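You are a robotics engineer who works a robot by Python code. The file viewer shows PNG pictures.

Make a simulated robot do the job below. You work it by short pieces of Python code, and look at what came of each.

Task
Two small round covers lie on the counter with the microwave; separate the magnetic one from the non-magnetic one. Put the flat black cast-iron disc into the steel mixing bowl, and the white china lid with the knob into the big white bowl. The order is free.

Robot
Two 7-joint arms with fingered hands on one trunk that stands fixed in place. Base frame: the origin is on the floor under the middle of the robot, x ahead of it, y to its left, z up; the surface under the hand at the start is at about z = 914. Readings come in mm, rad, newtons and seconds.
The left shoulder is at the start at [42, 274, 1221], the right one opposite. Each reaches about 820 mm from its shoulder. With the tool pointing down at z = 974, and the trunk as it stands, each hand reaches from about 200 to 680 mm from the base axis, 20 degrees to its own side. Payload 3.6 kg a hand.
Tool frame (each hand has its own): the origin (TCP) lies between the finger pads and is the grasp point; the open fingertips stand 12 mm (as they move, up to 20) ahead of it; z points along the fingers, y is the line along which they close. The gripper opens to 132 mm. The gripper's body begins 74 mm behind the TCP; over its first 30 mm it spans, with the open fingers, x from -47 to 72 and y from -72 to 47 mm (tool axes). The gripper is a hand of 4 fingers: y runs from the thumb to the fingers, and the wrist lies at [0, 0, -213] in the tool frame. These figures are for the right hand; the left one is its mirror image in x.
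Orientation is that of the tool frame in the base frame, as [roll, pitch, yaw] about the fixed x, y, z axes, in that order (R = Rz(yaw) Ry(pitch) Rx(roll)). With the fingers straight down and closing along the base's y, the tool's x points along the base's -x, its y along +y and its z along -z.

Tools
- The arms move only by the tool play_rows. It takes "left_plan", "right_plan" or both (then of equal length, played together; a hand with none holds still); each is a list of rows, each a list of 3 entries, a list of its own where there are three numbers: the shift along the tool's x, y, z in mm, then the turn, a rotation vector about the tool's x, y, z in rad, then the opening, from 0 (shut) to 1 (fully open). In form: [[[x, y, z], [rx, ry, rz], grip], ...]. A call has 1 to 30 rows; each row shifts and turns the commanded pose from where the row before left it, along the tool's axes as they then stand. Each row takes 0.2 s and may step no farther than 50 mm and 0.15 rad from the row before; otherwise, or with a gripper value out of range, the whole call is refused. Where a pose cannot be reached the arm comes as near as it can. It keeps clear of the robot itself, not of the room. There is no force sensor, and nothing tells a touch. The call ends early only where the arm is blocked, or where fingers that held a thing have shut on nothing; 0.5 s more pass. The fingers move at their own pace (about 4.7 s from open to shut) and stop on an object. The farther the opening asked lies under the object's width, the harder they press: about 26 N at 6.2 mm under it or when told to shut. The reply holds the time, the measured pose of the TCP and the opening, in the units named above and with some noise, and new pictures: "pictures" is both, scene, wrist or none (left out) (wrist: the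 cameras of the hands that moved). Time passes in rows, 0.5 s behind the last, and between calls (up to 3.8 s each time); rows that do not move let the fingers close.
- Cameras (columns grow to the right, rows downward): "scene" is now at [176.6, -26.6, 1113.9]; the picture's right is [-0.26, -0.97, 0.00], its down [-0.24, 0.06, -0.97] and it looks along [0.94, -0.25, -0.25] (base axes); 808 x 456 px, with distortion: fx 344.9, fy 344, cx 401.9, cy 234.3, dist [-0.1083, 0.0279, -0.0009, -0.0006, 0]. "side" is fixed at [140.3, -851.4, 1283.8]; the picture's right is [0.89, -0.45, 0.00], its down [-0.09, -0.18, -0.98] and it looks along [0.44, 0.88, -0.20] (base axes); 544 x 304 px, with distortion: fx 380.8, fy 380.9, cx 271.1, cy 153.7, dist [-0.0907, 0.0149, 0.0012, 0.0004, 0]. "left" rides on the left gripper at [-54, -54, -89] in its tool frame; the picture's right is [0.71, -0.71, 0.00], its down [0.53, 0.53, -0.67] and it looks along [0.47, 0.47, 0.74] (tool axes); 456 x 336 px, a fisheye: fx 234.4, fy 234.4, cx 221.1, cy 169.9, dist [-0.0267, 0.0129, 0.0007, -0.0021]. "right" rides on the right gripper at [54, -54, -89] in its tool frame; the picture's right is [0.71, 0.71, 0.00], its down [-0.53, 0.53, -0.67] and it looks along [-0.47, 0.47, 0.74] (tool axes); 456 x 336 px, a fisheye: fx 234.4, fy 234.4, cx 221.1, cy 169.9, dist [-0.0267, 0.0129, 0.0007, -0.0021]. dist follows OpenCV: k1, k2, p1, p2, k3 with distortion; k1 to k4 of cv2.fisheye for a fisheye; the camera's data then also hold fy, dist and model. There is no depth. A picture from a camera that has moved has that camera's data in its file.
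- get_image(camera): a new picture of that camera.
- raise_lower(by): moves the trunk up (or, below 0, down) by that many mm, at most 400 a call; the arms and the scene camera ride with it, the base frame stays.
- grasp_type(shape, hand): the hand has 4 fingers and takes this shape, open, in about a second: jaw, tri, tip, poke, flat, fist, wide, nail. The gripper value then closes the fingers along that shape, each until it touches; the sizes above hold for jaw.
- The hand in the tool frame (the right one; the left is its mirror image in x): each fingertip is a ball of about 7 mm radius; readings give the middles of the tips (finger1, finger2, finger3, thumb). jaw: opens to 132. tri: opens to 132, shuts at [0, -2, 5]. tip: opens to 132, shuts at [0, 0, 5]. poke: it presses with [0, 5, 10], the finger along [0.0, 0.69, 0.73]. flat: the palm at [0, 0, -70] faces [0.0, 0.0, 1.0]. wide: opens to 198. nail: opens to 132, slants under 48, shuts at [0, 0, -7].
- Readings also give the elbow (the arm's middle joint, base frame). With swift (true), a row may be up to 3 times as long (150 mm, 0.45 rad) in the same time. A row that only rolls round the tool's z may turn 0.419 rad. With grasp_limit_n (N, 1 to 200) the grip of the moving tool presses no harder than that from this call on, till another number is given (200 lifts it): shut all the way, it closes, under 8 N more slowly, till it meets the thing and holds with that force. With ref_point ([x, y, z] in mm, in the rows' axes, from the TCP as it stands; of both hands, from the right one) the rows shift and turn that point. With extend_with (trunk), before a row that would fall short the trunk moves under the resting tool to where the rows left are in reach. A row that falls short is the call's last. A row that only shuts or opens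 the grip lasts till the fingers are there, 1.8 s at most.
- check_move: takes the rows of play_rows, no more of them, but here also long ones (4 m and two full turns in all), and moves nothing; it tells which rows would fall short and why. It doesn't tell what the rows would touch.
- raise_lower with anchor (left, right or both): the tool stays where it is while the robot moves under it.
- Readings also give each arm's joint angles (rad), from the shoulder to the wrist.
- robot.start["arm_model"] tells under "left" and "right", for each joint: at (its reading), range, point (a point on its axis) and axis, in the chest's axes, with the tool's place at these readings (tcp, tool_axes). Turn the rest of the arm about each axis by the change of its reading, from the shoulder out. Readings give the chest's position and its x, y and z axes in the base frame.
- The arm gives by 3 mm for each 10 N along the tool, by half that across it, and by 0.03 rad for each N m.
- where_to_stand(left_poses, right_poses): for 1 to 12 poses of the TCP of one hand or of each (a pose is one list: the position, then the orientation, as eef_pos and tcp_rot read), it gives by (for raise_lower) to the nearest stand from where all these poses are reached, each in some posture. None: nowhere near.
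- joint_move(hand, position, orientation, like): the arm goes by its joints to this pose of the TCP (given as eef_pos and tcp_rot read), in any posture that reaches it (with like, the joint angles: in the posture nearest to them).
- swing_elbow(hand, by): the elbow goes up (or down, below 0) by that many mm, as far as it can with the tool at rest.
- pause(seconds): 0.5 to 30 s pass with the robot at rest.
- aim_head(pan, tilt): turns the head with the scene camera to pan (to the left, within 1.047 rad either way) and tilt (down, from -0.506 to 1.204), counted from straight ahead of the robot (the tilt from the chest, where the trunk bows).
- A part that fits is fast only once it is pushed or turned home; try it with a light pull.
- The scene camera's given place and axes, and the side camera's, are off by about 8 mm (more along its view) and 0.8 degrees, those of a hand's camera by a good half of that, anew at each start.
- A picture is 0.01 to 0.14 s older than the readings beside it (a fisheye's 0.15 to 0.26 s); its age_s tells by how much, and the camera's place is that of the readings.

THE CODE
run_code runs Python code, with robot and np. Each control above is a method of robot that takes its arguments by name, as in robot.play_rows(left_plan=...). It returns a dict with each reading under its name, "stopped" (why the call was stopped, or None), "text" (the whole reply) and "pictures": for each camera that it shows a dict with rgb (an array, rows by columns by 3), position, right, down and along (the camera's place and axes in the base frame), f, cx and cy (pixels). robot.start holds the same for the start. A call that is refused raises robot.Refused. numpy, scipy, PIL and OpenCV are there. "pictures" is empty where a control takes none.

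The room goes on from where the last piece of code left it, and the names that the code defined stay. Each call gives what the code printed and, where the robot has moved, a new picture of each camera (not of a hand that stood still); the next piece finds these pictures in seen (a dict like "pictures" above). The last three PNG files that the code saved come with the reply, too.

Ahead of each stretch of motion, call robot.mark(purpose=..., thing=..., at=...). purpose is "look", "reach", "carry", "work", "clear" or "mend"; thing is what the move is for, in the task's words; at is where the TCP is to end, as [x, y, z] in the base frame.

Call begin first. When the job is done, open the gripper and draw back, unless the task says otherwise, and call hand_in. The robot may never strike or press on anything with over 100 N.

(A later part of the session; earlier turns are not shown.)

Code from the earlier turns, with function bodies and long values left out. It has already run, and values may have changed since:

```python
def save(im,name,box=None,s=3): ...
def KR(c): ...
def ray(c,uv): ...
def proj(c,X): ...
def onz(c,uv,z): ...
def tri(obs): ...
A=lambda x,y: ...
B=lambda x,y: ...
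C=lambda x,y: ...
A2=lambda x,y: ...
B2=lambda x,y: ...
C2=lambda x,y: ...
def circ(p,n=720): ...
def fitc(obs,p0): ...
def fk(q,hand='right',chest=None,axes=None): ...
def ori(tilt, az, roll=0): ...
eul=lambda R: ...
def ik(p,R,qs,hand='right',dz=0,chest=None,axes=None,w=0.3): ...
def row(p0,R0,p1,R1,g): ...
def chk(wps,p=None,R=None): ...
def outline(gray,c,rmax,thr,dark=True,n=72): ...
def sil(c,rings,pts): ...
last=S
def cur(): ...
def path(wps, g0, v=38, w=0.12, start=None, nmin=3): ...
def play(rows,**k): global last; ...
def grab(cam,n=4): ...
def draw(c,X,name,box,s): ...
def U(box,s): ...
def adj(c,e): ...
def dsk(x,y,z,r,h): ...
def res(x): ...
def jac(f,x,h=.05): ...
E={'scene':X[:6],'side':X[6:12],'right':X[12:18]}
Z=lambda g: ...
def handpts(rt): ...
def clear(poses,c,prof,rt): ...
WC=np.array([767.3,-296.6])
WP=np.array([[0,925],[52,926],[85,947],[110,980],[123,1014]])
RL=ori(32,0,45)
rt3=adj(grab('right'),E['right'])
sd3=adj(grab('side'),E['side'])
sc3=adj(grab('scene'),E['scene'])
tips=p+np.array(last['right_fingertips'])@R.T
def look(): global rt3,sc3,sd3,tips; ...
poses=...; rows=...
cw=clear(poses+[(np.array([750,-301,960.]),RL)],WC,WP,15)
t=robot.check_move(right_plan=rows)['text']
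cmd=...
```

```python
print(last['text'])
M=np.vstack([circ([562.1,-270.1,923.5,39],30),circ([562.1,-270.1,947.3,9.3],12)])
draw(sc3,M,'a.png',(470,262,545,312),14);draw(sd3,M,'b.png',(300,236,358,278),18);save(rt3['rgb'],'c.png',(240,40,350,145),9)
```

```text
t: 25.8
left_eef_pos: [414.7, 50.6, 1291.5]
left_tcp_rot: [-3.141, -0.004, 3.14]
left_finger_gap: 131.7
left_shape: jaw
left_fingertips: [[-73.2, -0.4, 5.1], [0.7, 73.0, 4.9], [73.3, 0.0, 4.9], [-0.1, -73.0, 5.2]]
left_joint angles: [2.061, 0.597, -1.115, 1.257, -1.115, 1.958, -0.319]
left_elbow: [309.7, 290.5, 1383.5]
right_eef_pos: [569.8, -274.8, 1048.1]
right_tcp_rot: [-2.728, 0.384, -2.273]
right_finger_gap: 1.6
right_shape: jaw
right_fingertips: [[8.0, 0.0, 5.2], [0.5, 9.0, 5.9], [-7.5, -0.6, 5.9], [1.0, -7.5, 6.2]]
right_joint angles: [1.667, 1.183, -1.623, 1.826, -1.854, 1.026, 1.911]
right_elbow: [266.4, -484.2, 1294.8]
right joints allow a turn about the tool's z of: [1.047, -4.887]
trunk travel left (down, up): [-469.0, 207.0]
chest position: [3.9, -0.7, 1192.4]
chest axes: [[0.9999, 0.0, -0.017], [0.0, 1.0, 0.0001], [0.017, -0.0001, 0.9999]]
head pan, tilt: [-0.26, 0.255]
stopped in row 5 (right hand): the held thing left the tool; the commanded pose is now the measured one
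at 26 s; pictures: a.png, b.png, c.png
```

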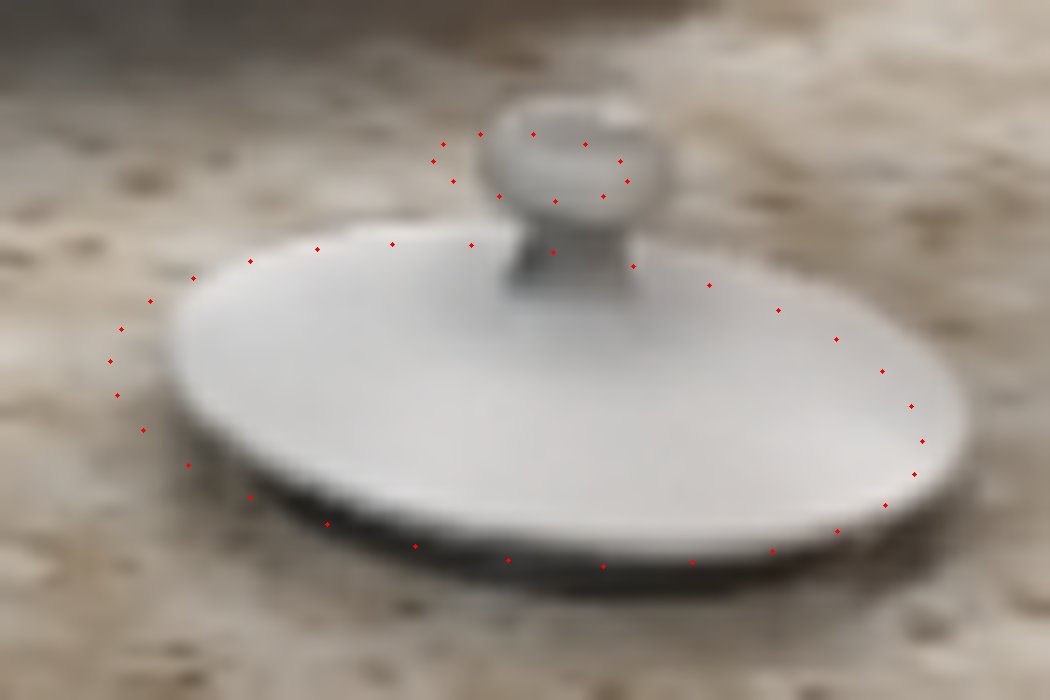

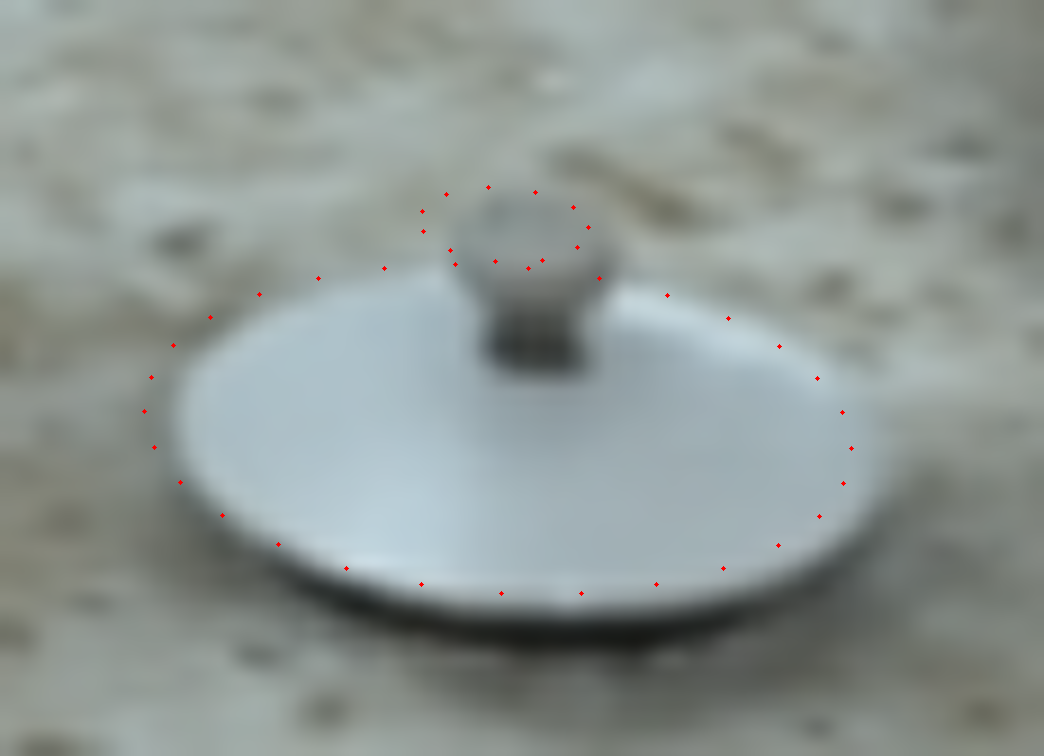

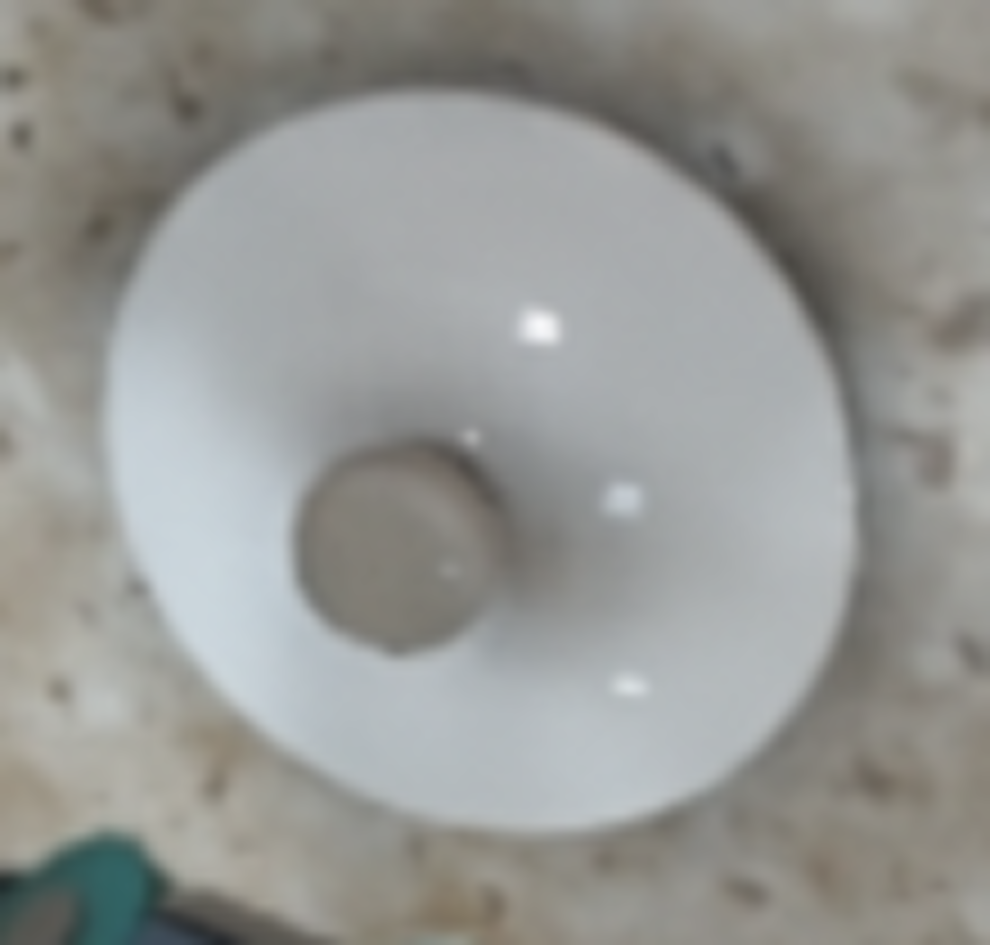

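```python
R2=ori(10,0,45);G2=np.array([561.5,-279.5,939.5])-5*R2[:,2]
robot.mark(purpose='mend',thing='white china lid with the knob',at=[float(v) for v in G2.round()])
cmd=cur()
rows,poses=path([([558,-278,1000],ori(16,0,45),.2),(G2-22*R2[:,2],R2,.24)],.02,v=22,w=.09,start=cmd)
t=robot.check_move(right_plan=rows)['text'];print(len(rows),t)
r=play(rows);cmd=poses[-1];look()
LC=[561.8,-276.3]
M=np.vstack([tips,circ([*LC,923.5,39],30),circ([*LC,947.3,9.3],12)])
draw(sc3,M,'a.png',(450,200,580,315),8);draw(sd3,M,'b.png',(275,185,375,275),10);draw(rt3,M,'c.png',(100,50,350,270),4)
```

```text
7 every row is in reach
right fingertips at the last pose, as now bent (base frame): [[552.0, -286.0, 959.0], [552.0, -274.0, 959.0], [564.0, -274.0, 961.0], [564.0, -286.0, 961.0]]
{'stopped': None, 't': 27.7, 'right_eef_pos': [556.6, -279.2, 965.4], 'right_tcp_rot': [-3.017, 0.119, -2.349], 'right_finger_gap': 32.5, 'right_fingertips': [[22.6, -0.2, 5.9], [-0.6, 22.5, 4.5], [-22.3, -0.3, 5.4], [0.3, -23.6, 4.7]], 'right_joint angles': [1.555, 1.011, -1.627, 1.511, -1.508, 1.157, 1.599], 'right_elbow': [302.1, -451.3, 1257.7], 'chest position': [4.1, -0.6, 1192.4]}
[[ 542.   -295.34  956.93]
 [ 542.12 -262.88  958.26]
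 [ 573.28 -263.66  962.76]
 [ 573.63 -296.11  963.65]] [ 556.81 -279.5   966.09]
at 28 s; pictures: scene, right, side, a.png, b.png, c.png
```

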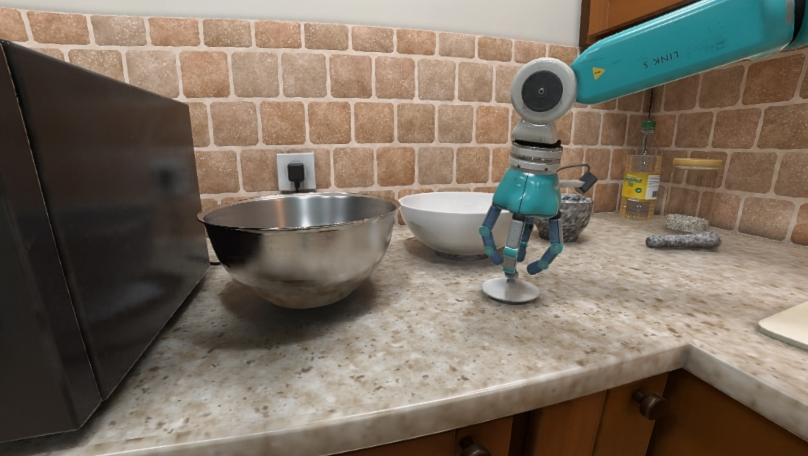

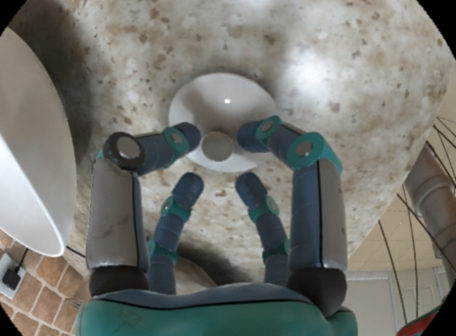

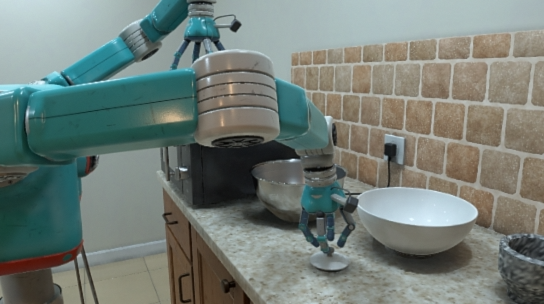

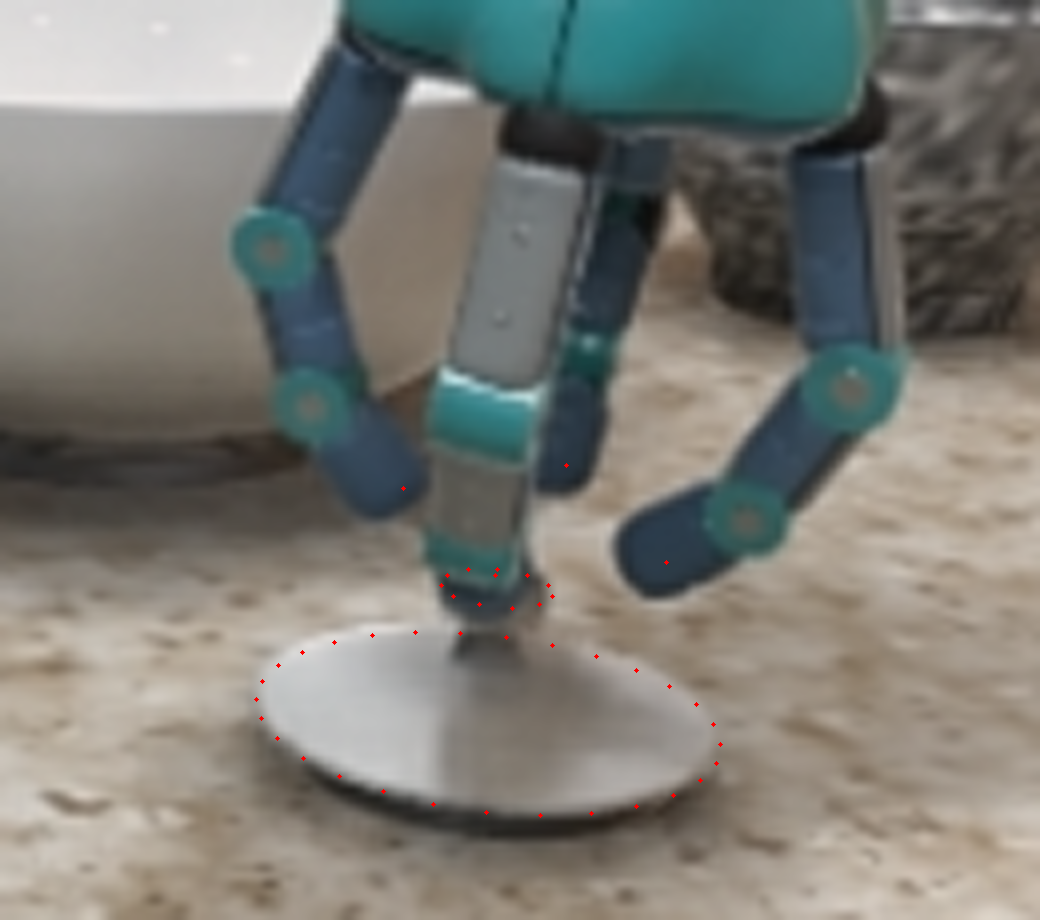

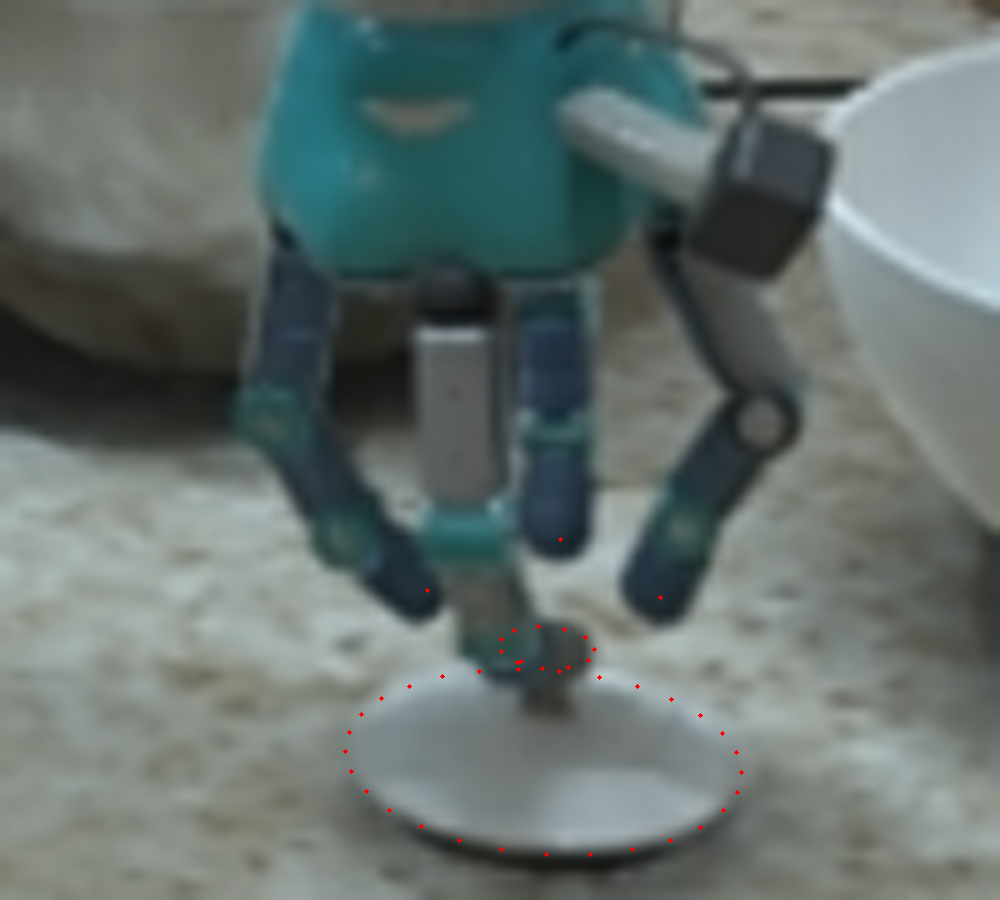

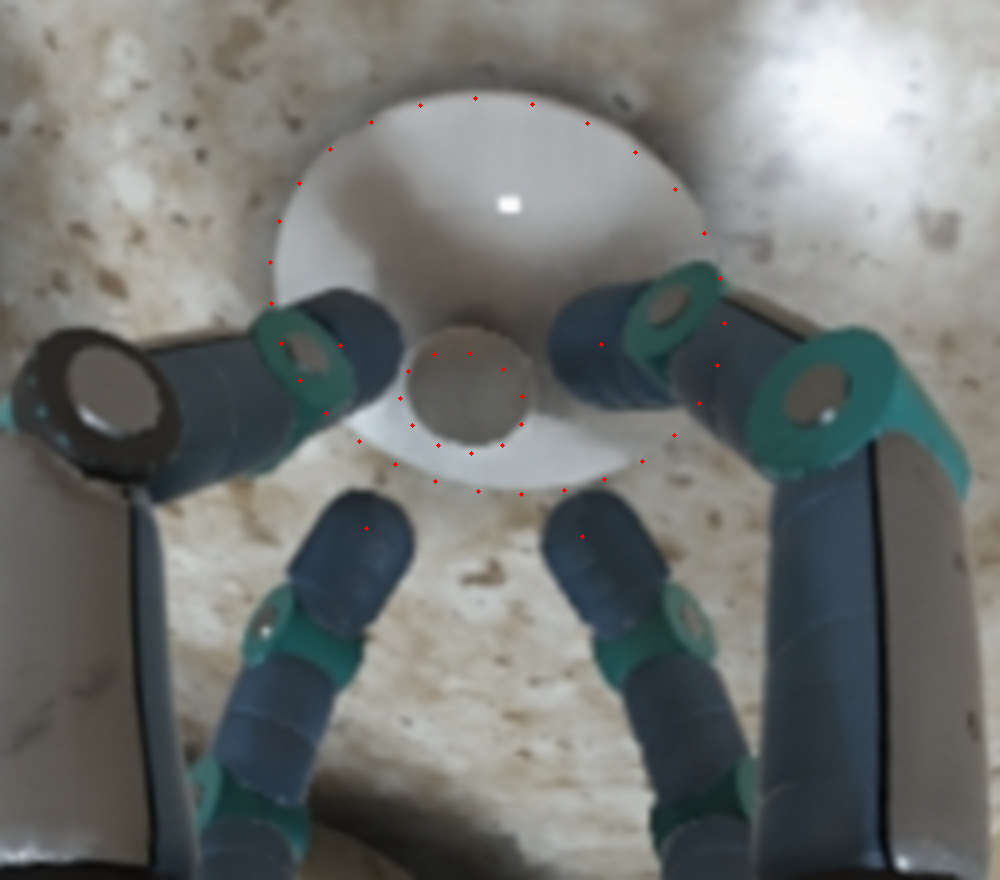

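```python
rows,poses=path([(cmd[0]+[3.7,0.9,-21],R2,.22)],.24,v=11,start=cmd)
r=play(rows+[Z(0)],grasp_limit_n=14);cmd=poses[-1];look()
save(sc3['rgb'],'a.png',(450,210,580,320),8);save(sd3['rgb'],'b.png',(275,195,375,280),10);save(rt3['rgb'],'c.png',(100,50,350,270),4)
```

```text
{'stopped': None, 't': 30.4, 'right_eef_pos': [561.1, -279.3, 946.6], 'right_tcp_rot': [-3.019, 0.119, -2.349], 'right_finger_gap': 14.7, 'right_fingertips': [[12.0, -0.1, 4.5], [0.7, 12.7, 5.2], [-14.6, 0.3, 5.1], [-0.3, -14.0, 6.1]], 'right_joint angles': [1.522, 0.981, -1.634, 1.477, -1.525, 1.129, 1.593], 'right_elbow': [304.6, -446.6, 1245.0], 'chest position': [3.8, -0.6, 1192.4]}
[[ 553.57 -287.87  940.75]
 [ 552.65 -270.83  939.85]
 [ 571.93 -268.77  943.27]
 [ 572.1  -289.    942.32]] [ 560.51 -278.6   945.09]
at 30 s; pictures: scene, right, side, a.png, b.png, c.png
```

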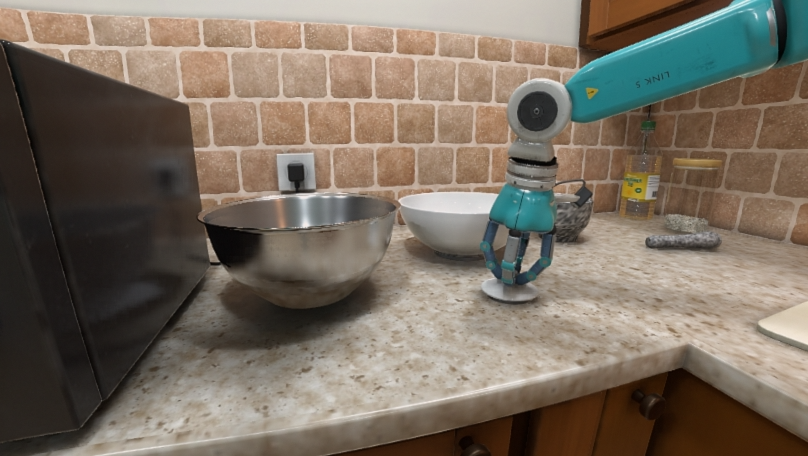

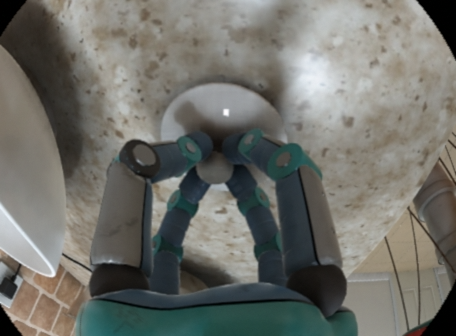

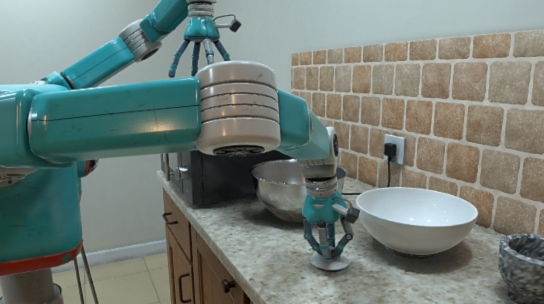

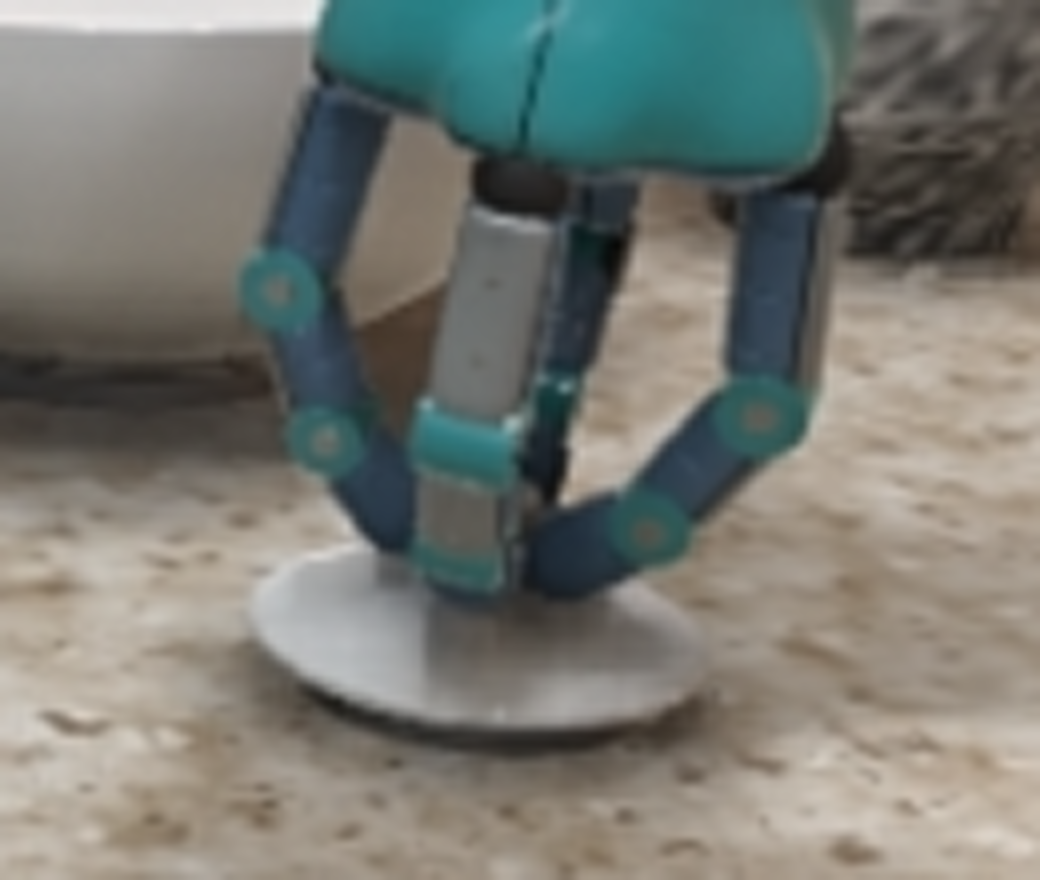

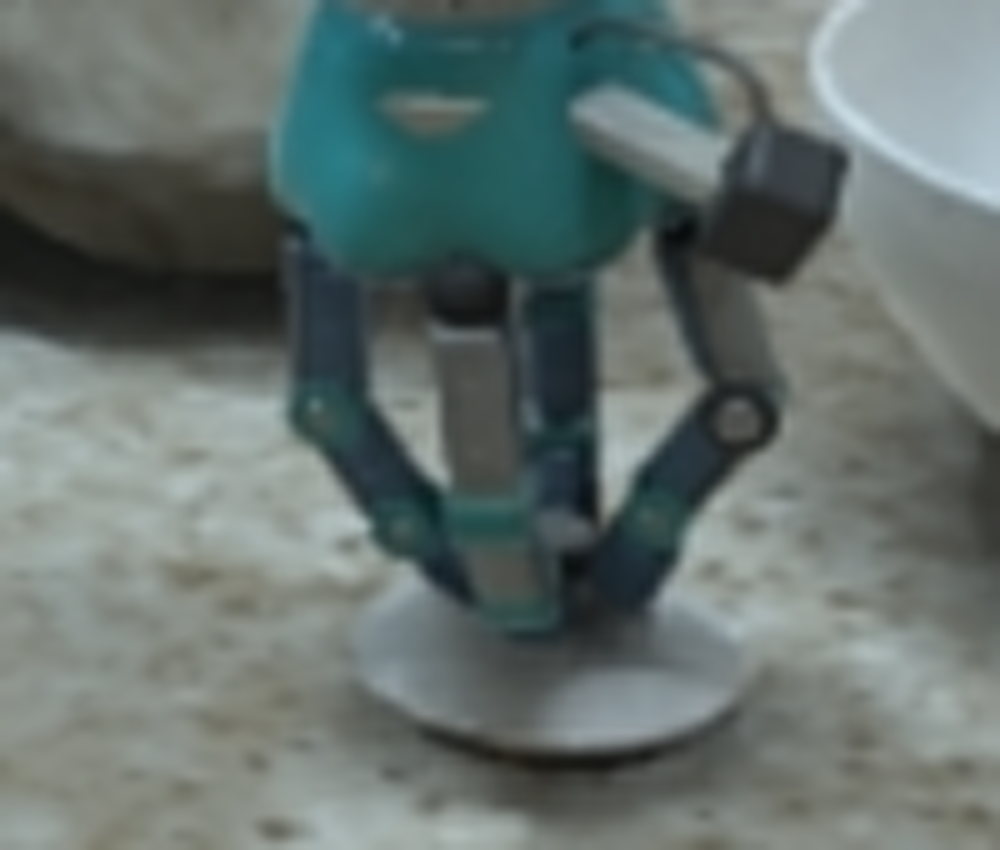

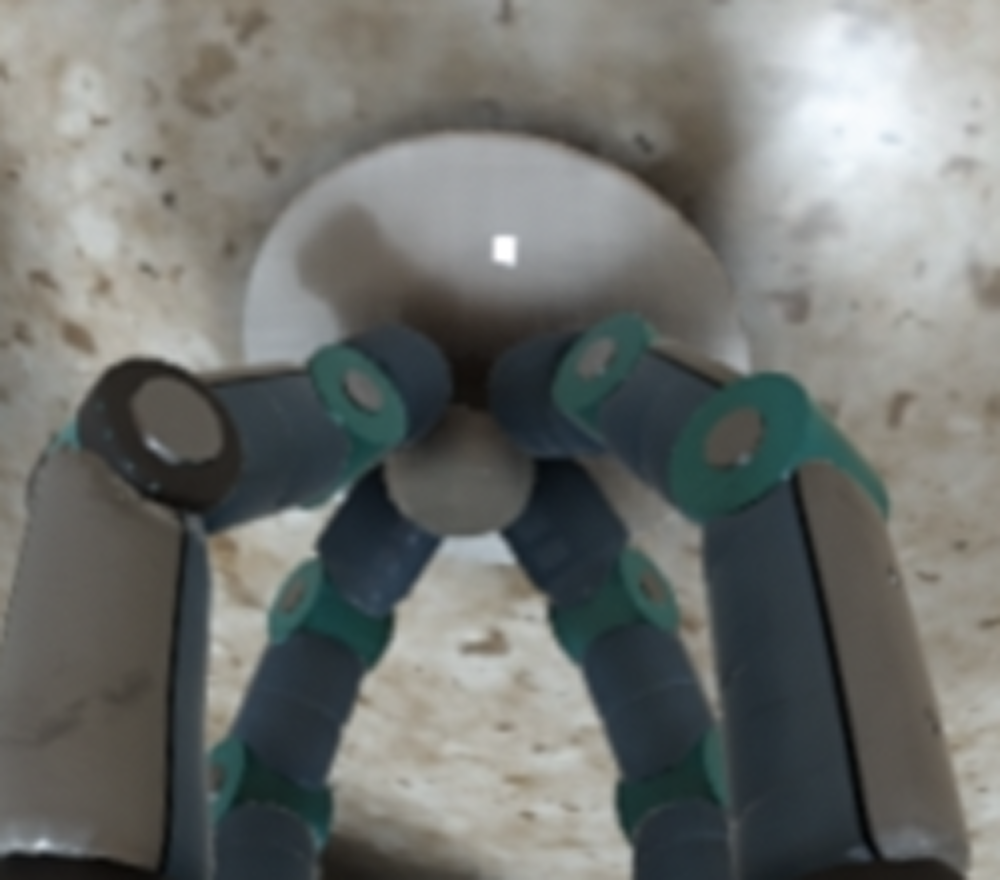

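```python
robot.mark(purpose='carry',thing='white china lid with the knob',at=[743,-299,968])
before=rt3
rows,poses=path([(cmd[0]+[0,0,16],R2,0)],0,v=8,start=cmd)
r=play(rows);cmd=poses[-1];look()
save(np.hstack([before['rgb'][70:220,140:310],rt3['rgb'][70:220,140:310]]),'c.png',None,4);save(sd3['rgb'],'b.png',(275,195,375,280),10)
for x,t in ((738,26),(738,27),(743,28),(743,29)):
    print(x,t,ik(np.array([x,-299,968.]),ori(t,0,45),np.array(last['right_joint angles']),chest=last['chest position']),
     chk([([570,-280,1060],ori(14,0,45)),([690,-297,1080],ori(25,0,45)),([x,-299,968],ori(t,0,45))],*cmd)[:90])
```

```text
{'stopped': None, 't': 31.7, 'right_eef_pos': [560.8, -278.7, 960.3], 'right_tcp_rot': [-3.017, 0.121, -2.349], 'right_finger_gap': 15.6, 'right_fingertips': [[12.0, -0.1, 4.5], [0.7, 12.7, 5.2], [-14.6, 0.3, 5.1], [-0.3, -14.0, 6.1]], 'right_joint angles': [1.543, 0.997, -1.623, 1.492, -1.513, 1.152, 1.592], 'right_elbow': [300.8, -450.5, 1250.0], 'chest position': [4.1, -0.7, 1192.4]}
[[ 553.28 -287.26  954.43]
 [ 552.37 -270.22  953.53]
 [ 571.65 -268.18  957.  ]
 [ 571.81 -288.4   956.05]] [ 560.51 -278.6   961.09]
738 26 (array([ 1.49,  0.41, -1.48,  0.2 , -1.41,  1.01,  0.86]), np.float64(0.9753478438237516)) every row is in reach
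right fingertips at the last pose, as now bent (base frame): [[733.0
738 27 (array([ 1.48,  0.48, -1.51,  0.36, -1.43,  0.97,  0.96]), np.float64(0.007572063242225182)) every row is in reach
right fingertips at the last pose, as now bent (base frame): [[733.0
743 28 (array([ 1.48,  0.43, -1.49,  0.25, -1.41,  0.97,  0.89]), np.float64(0.026438573417772702)) every row is in reach
right fingertips at the last pose, as now bent (base frame): [[738.0
743 29 (array([ 1.48,  0.5 , -1.52,  0.4 , -1.45,  0.93,  1.  ]), np.float64(0.005713918847885282)) every row is in reach
right fingertips at the last pose, as now bent (base frame): [[738.0
at 32 s; pictures: scene, right, side, c.png, b.png
```

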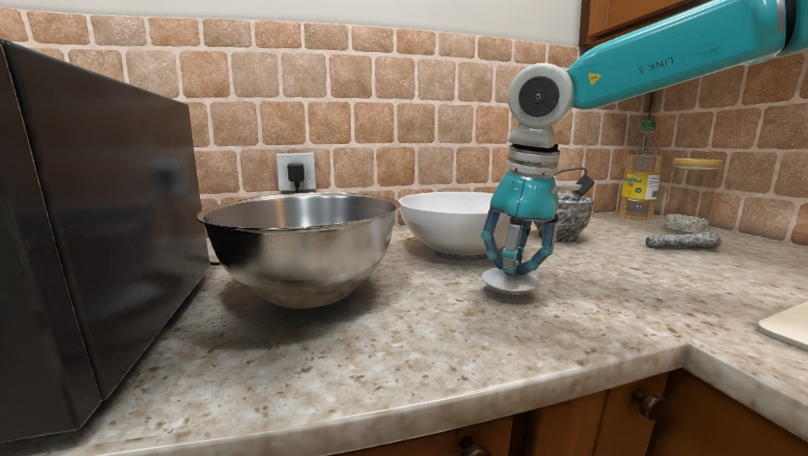

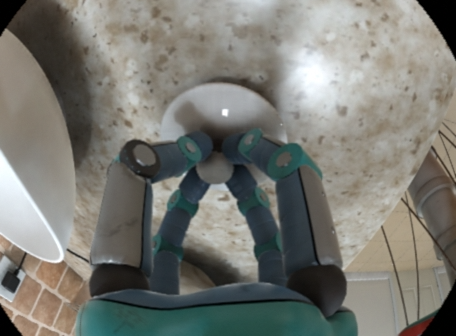

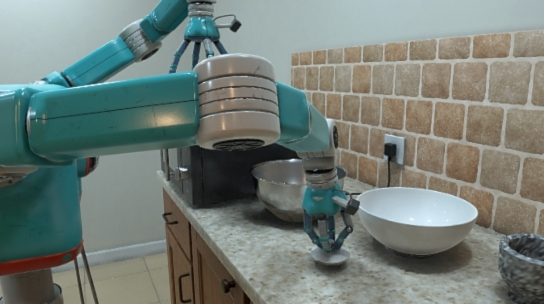

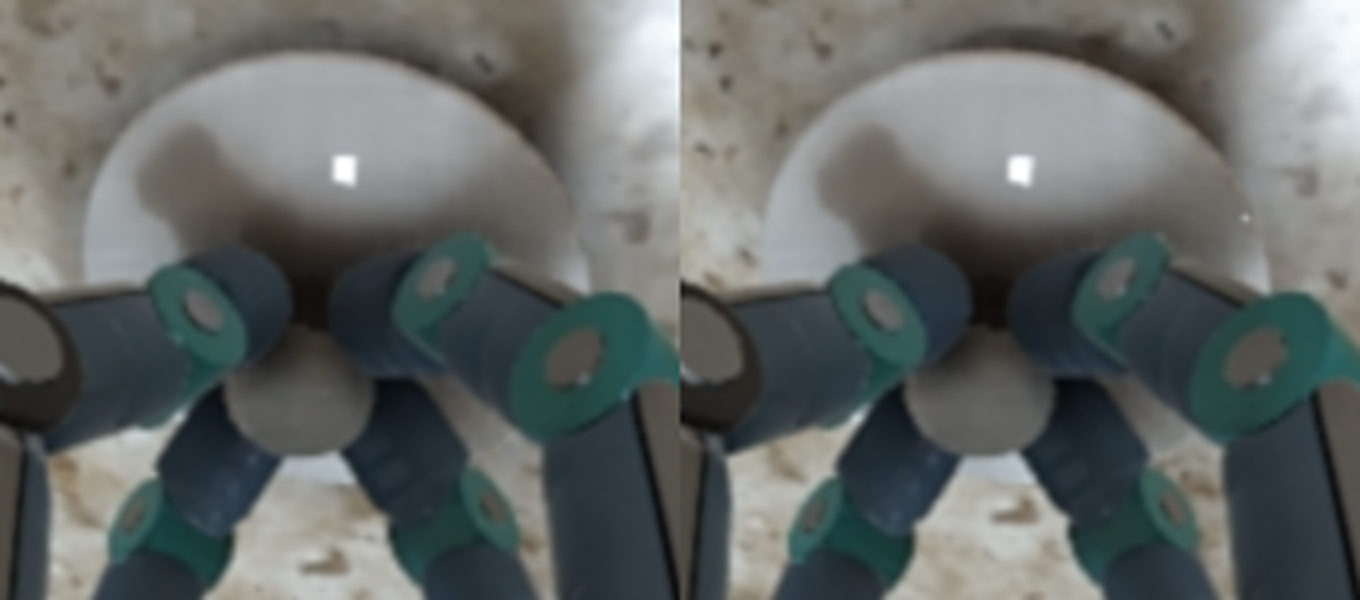

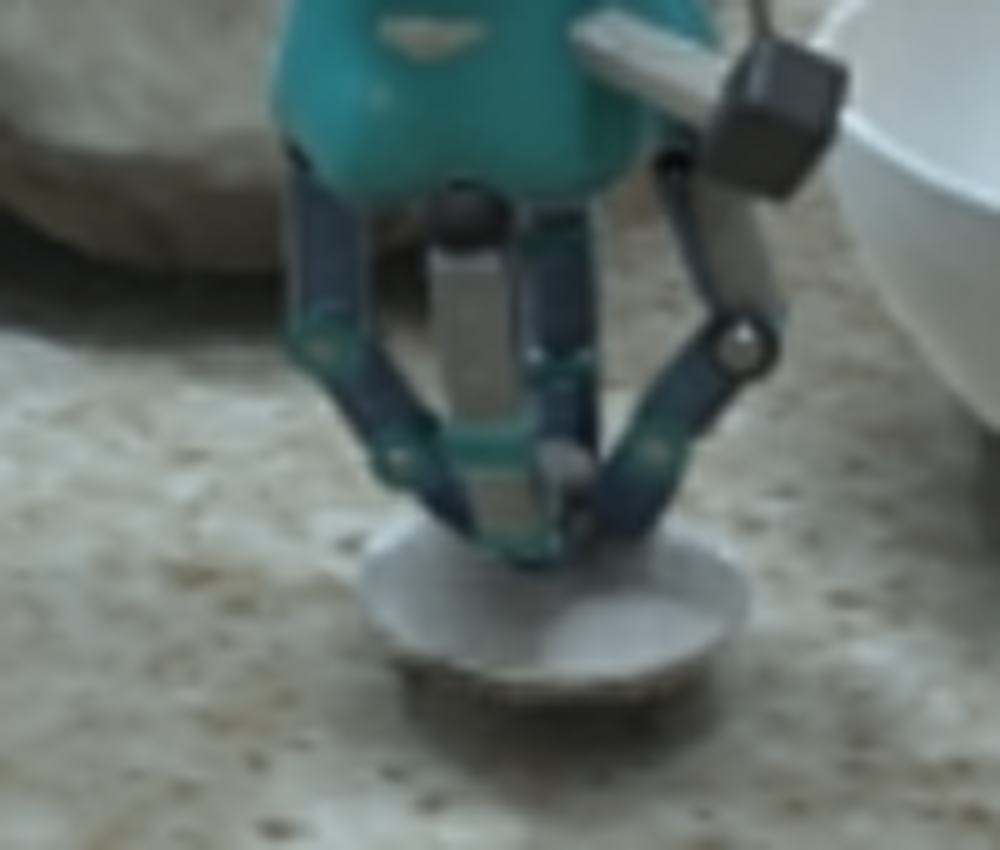

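```python
rows,poses=path([([566,-280,1035],ori(11,0,45),0,22),([618,-288,1074],ori(16,0,45),0,26),([695,-297,1066],ori(24,0,45),0,26),([732,-299,1018],ori(27,0,45),0,22),([738,-299,982],ori(27,0,45),0,16)],0,start=cmd)
cw=clear(poses+[(np.array([738,-299,962.]),ori(27,0,45))],WC,WP,14);t=robot.check_move(right_plan=rows)['text'];print(len(rows),cw,t)
if cw[:-1].min()>12 and t.startswith('every'):
    r=play(rows);cmd=poses[-1];look()
    M=np.vstack([circ([*WC,1014.4,125],60)])
    draw(sc3,M,'a.png',(380,120,560,270),6);draw(sd3,M,'b.png',(320,130,490,270),6);draw(rt3,circ([*WC,929,58],40),'c.png',(0,0,456,336),3)
```

```text
16 [48. 48. 53. 58. 61. 56. 52. 44. 45. 50. 46. 35. 30. 27. 24. 23. 11.] every row is in reach
right fingertips at the last pose, as now bent (base frame): [[733.0, -308.0, 974.0], [732.0, -290.0, 973.0], [750.0, -289.0, 982.0], [749.0, -309.0, 982.0]]
{'stopped': None, 't': 35.4, 'right_eef_pos': [738.6, -299.1, 980.7], 'right_tcp_rot': [-2.797, 0.326, -2.296], 'right_finger_gap': 14.6, 'right_fingertips': [[12.0, -0.1, 4.5], [0.7, 12.7, 5.2], [-14.6, 0.3, 5.1], [-0.3, -14.0, 6.1]], 'right_joint angles': [1.501, 0.532, -1.501, 0.436, -1.454, 0.997, 0.998], 'right_elbow': [355.2, -326.6, 1202.3], 'chest position': [4.3, -0.7, 1192.6]}
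[[ 733.16 -307.67  972.88]
 [ 732.48 -290.63  971.78]
 [ 749.89 -288.53  980.73]
 [ 750.41 -308.75  979.84]] [ 738. -299.  982.]
at 35 s; pictures: scene, right, side, a.png, b.png, c.png
```

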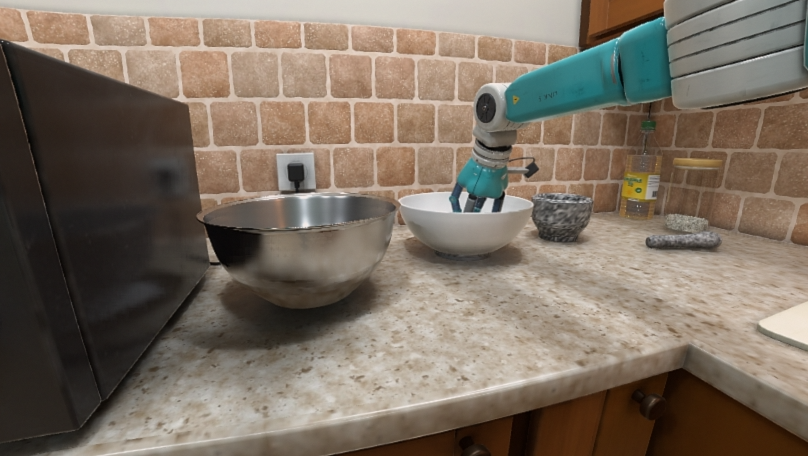

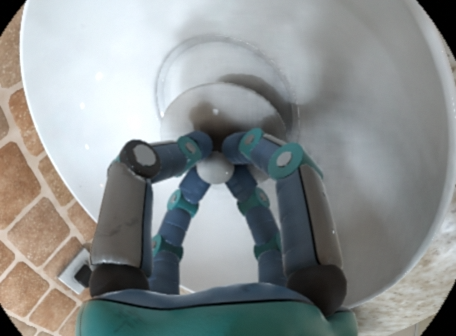

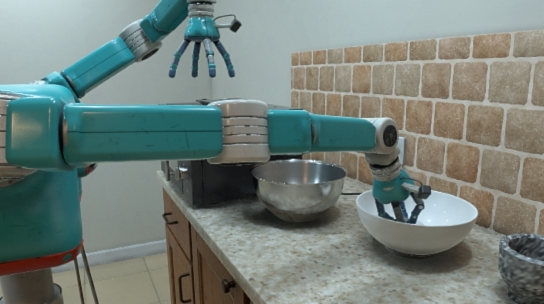

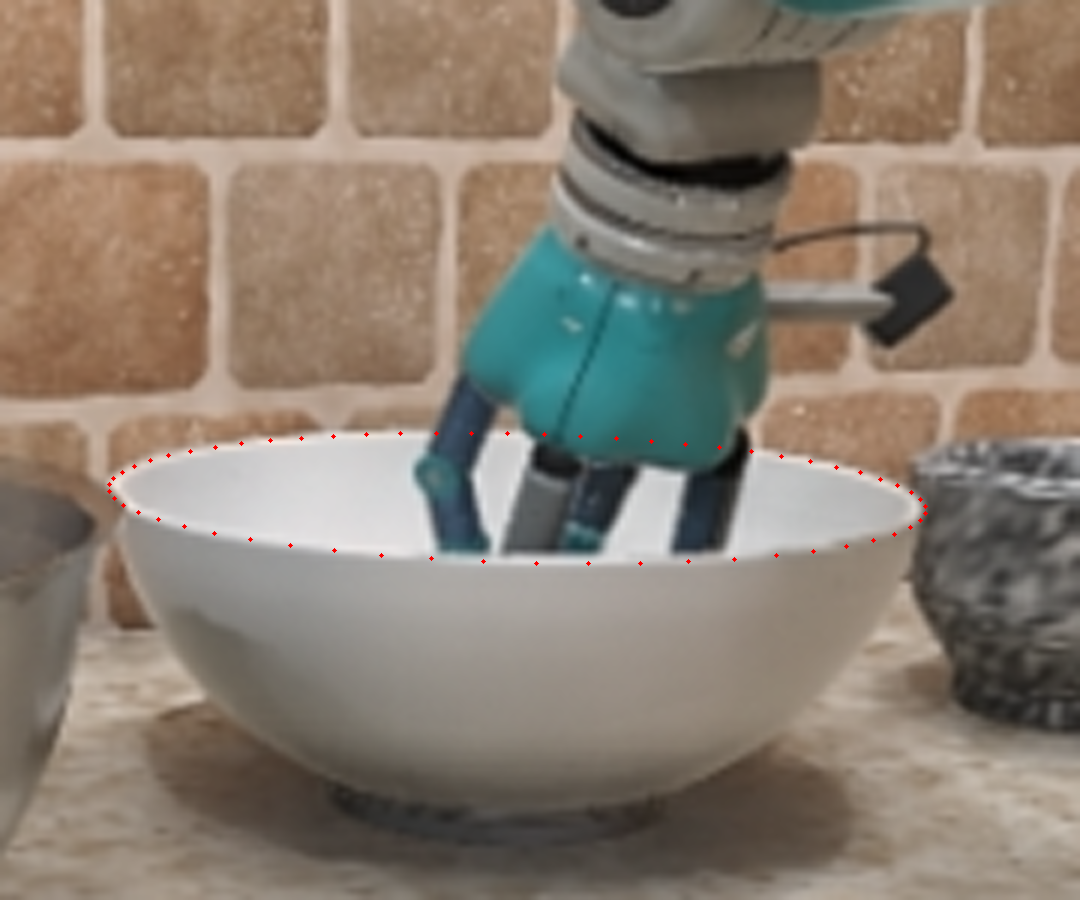

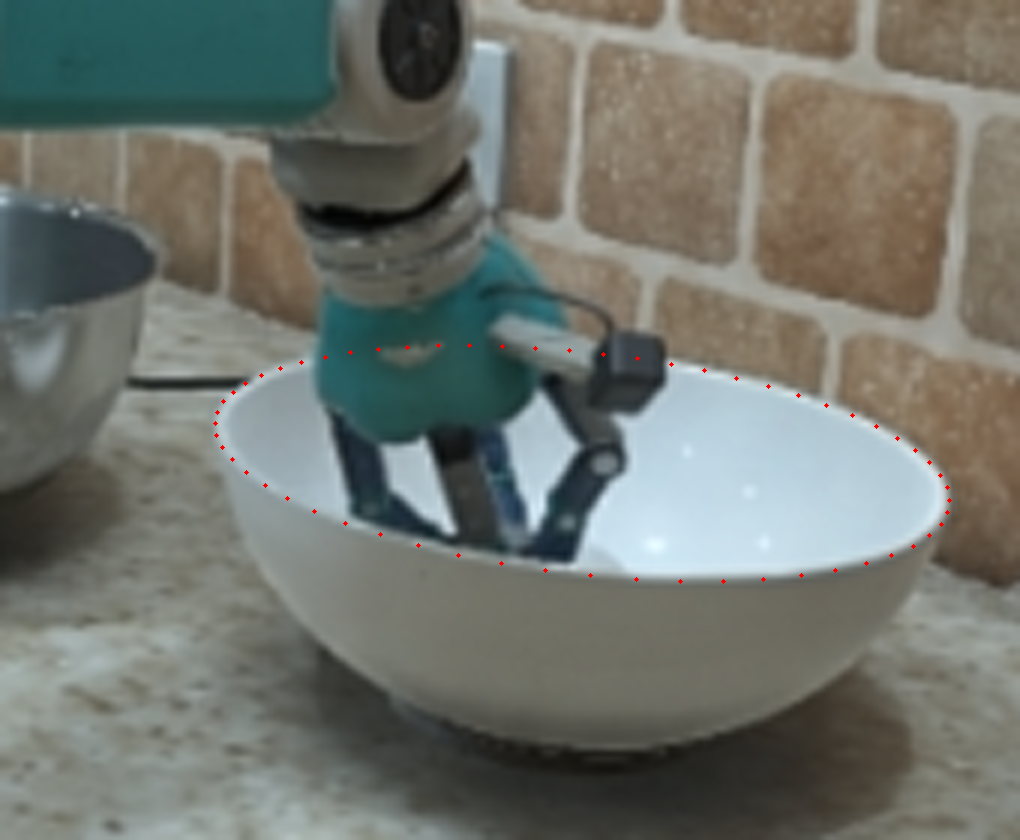

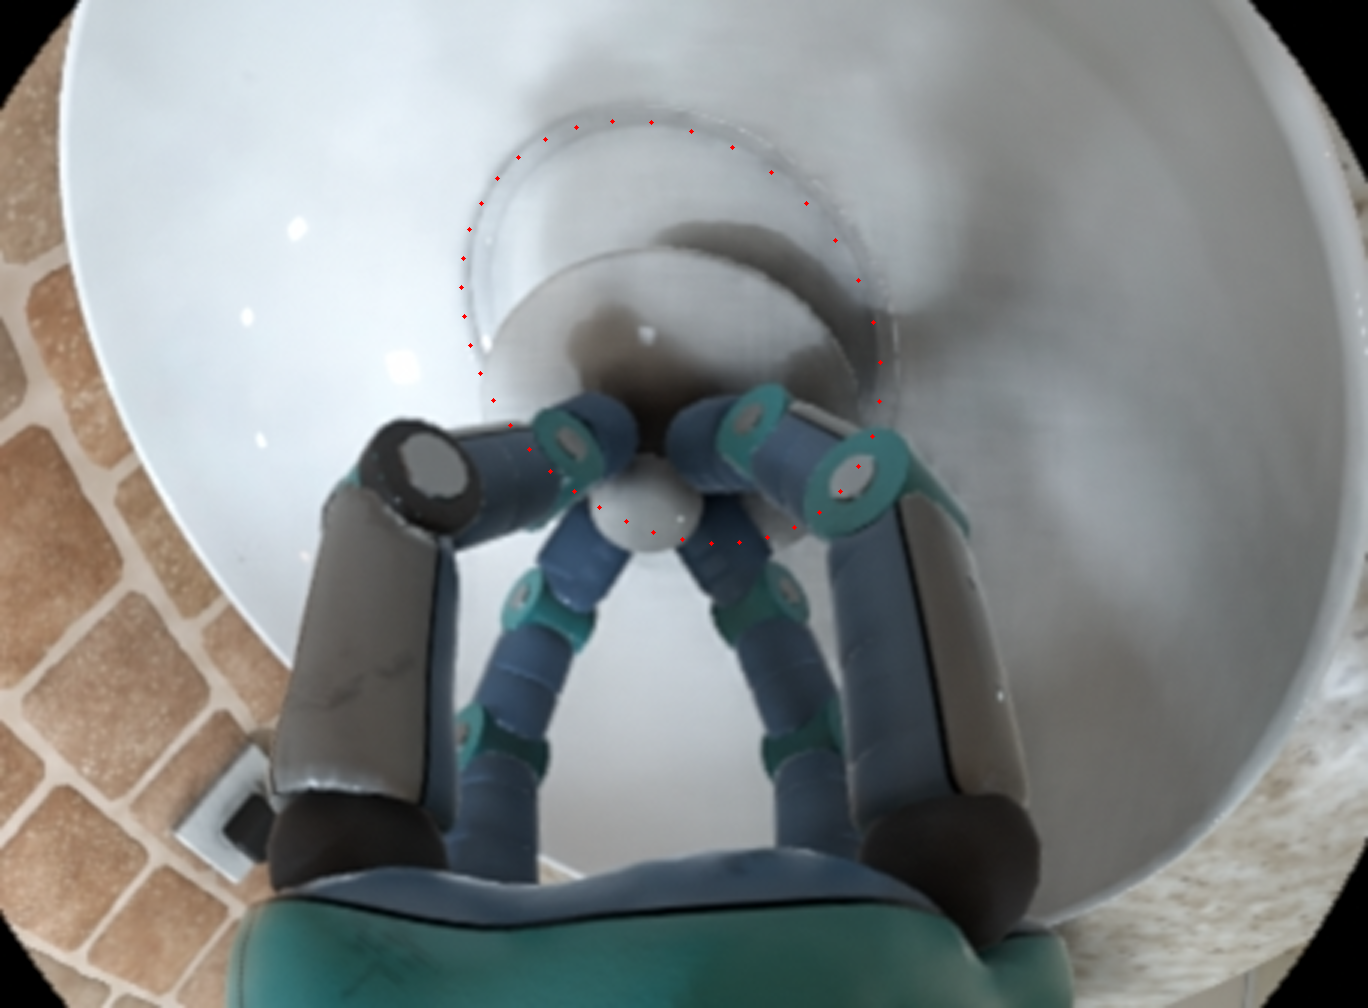

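```python
before=rt3
rows,poses=path([([739,-299,963.5],ori(27.2,0,45),0)],0,v=7,start=cmd)
t=robot.check_move(right_plan=rows)['text'];print(t)
if t.startswith('every'):
    r=play(rows);cmd=poses[-1];look()
    save(np.hstack([before['rgb'][20:220,130:330],rt3['rgb'][20:220,130:330]]),'c.png',None,4)
```

```text
every row is in reach
right fingertips at the last pose, as now bent (base frame): [[734.0, -308.0, 955.0], [733.0, -290.0, 955.0], [751.0, -289.0, 964.0], [750.0, -309.0, 963.0]]
{'stopped': None, 't': 36.9, 'right_eef_pos': [738.4, -299.5, 962.9], 'right_tcp_rot': [-2.797, 0.326, -2.296], 'right_finger_gap': 14.6, 'right_fingertips': [[12.0, -0.1, 4.5], [0.7, 12.7, 5.2], [-14.6, 0.3, 5.1], [-0.3, -14.0, 6.1]], 'right_joint angles': [1.475, 0.482, -1.491, 0.349, -1.443, 0.976, 0.949], 'right_elbow': [353.8, -313.7, 1185.6], 'chest position': [4.3, -0.6, 1192.5]}
[[ 732.96 -308.07  955.08]
 [ 732.28 -291.03  953.98]
 [ 749.69 -288.93  962.93]
 [ 750.21 -309.15  962.04]] [ 739.  -299.   963.5]
at 37 s; pictures: scene, right, side, c.png
```

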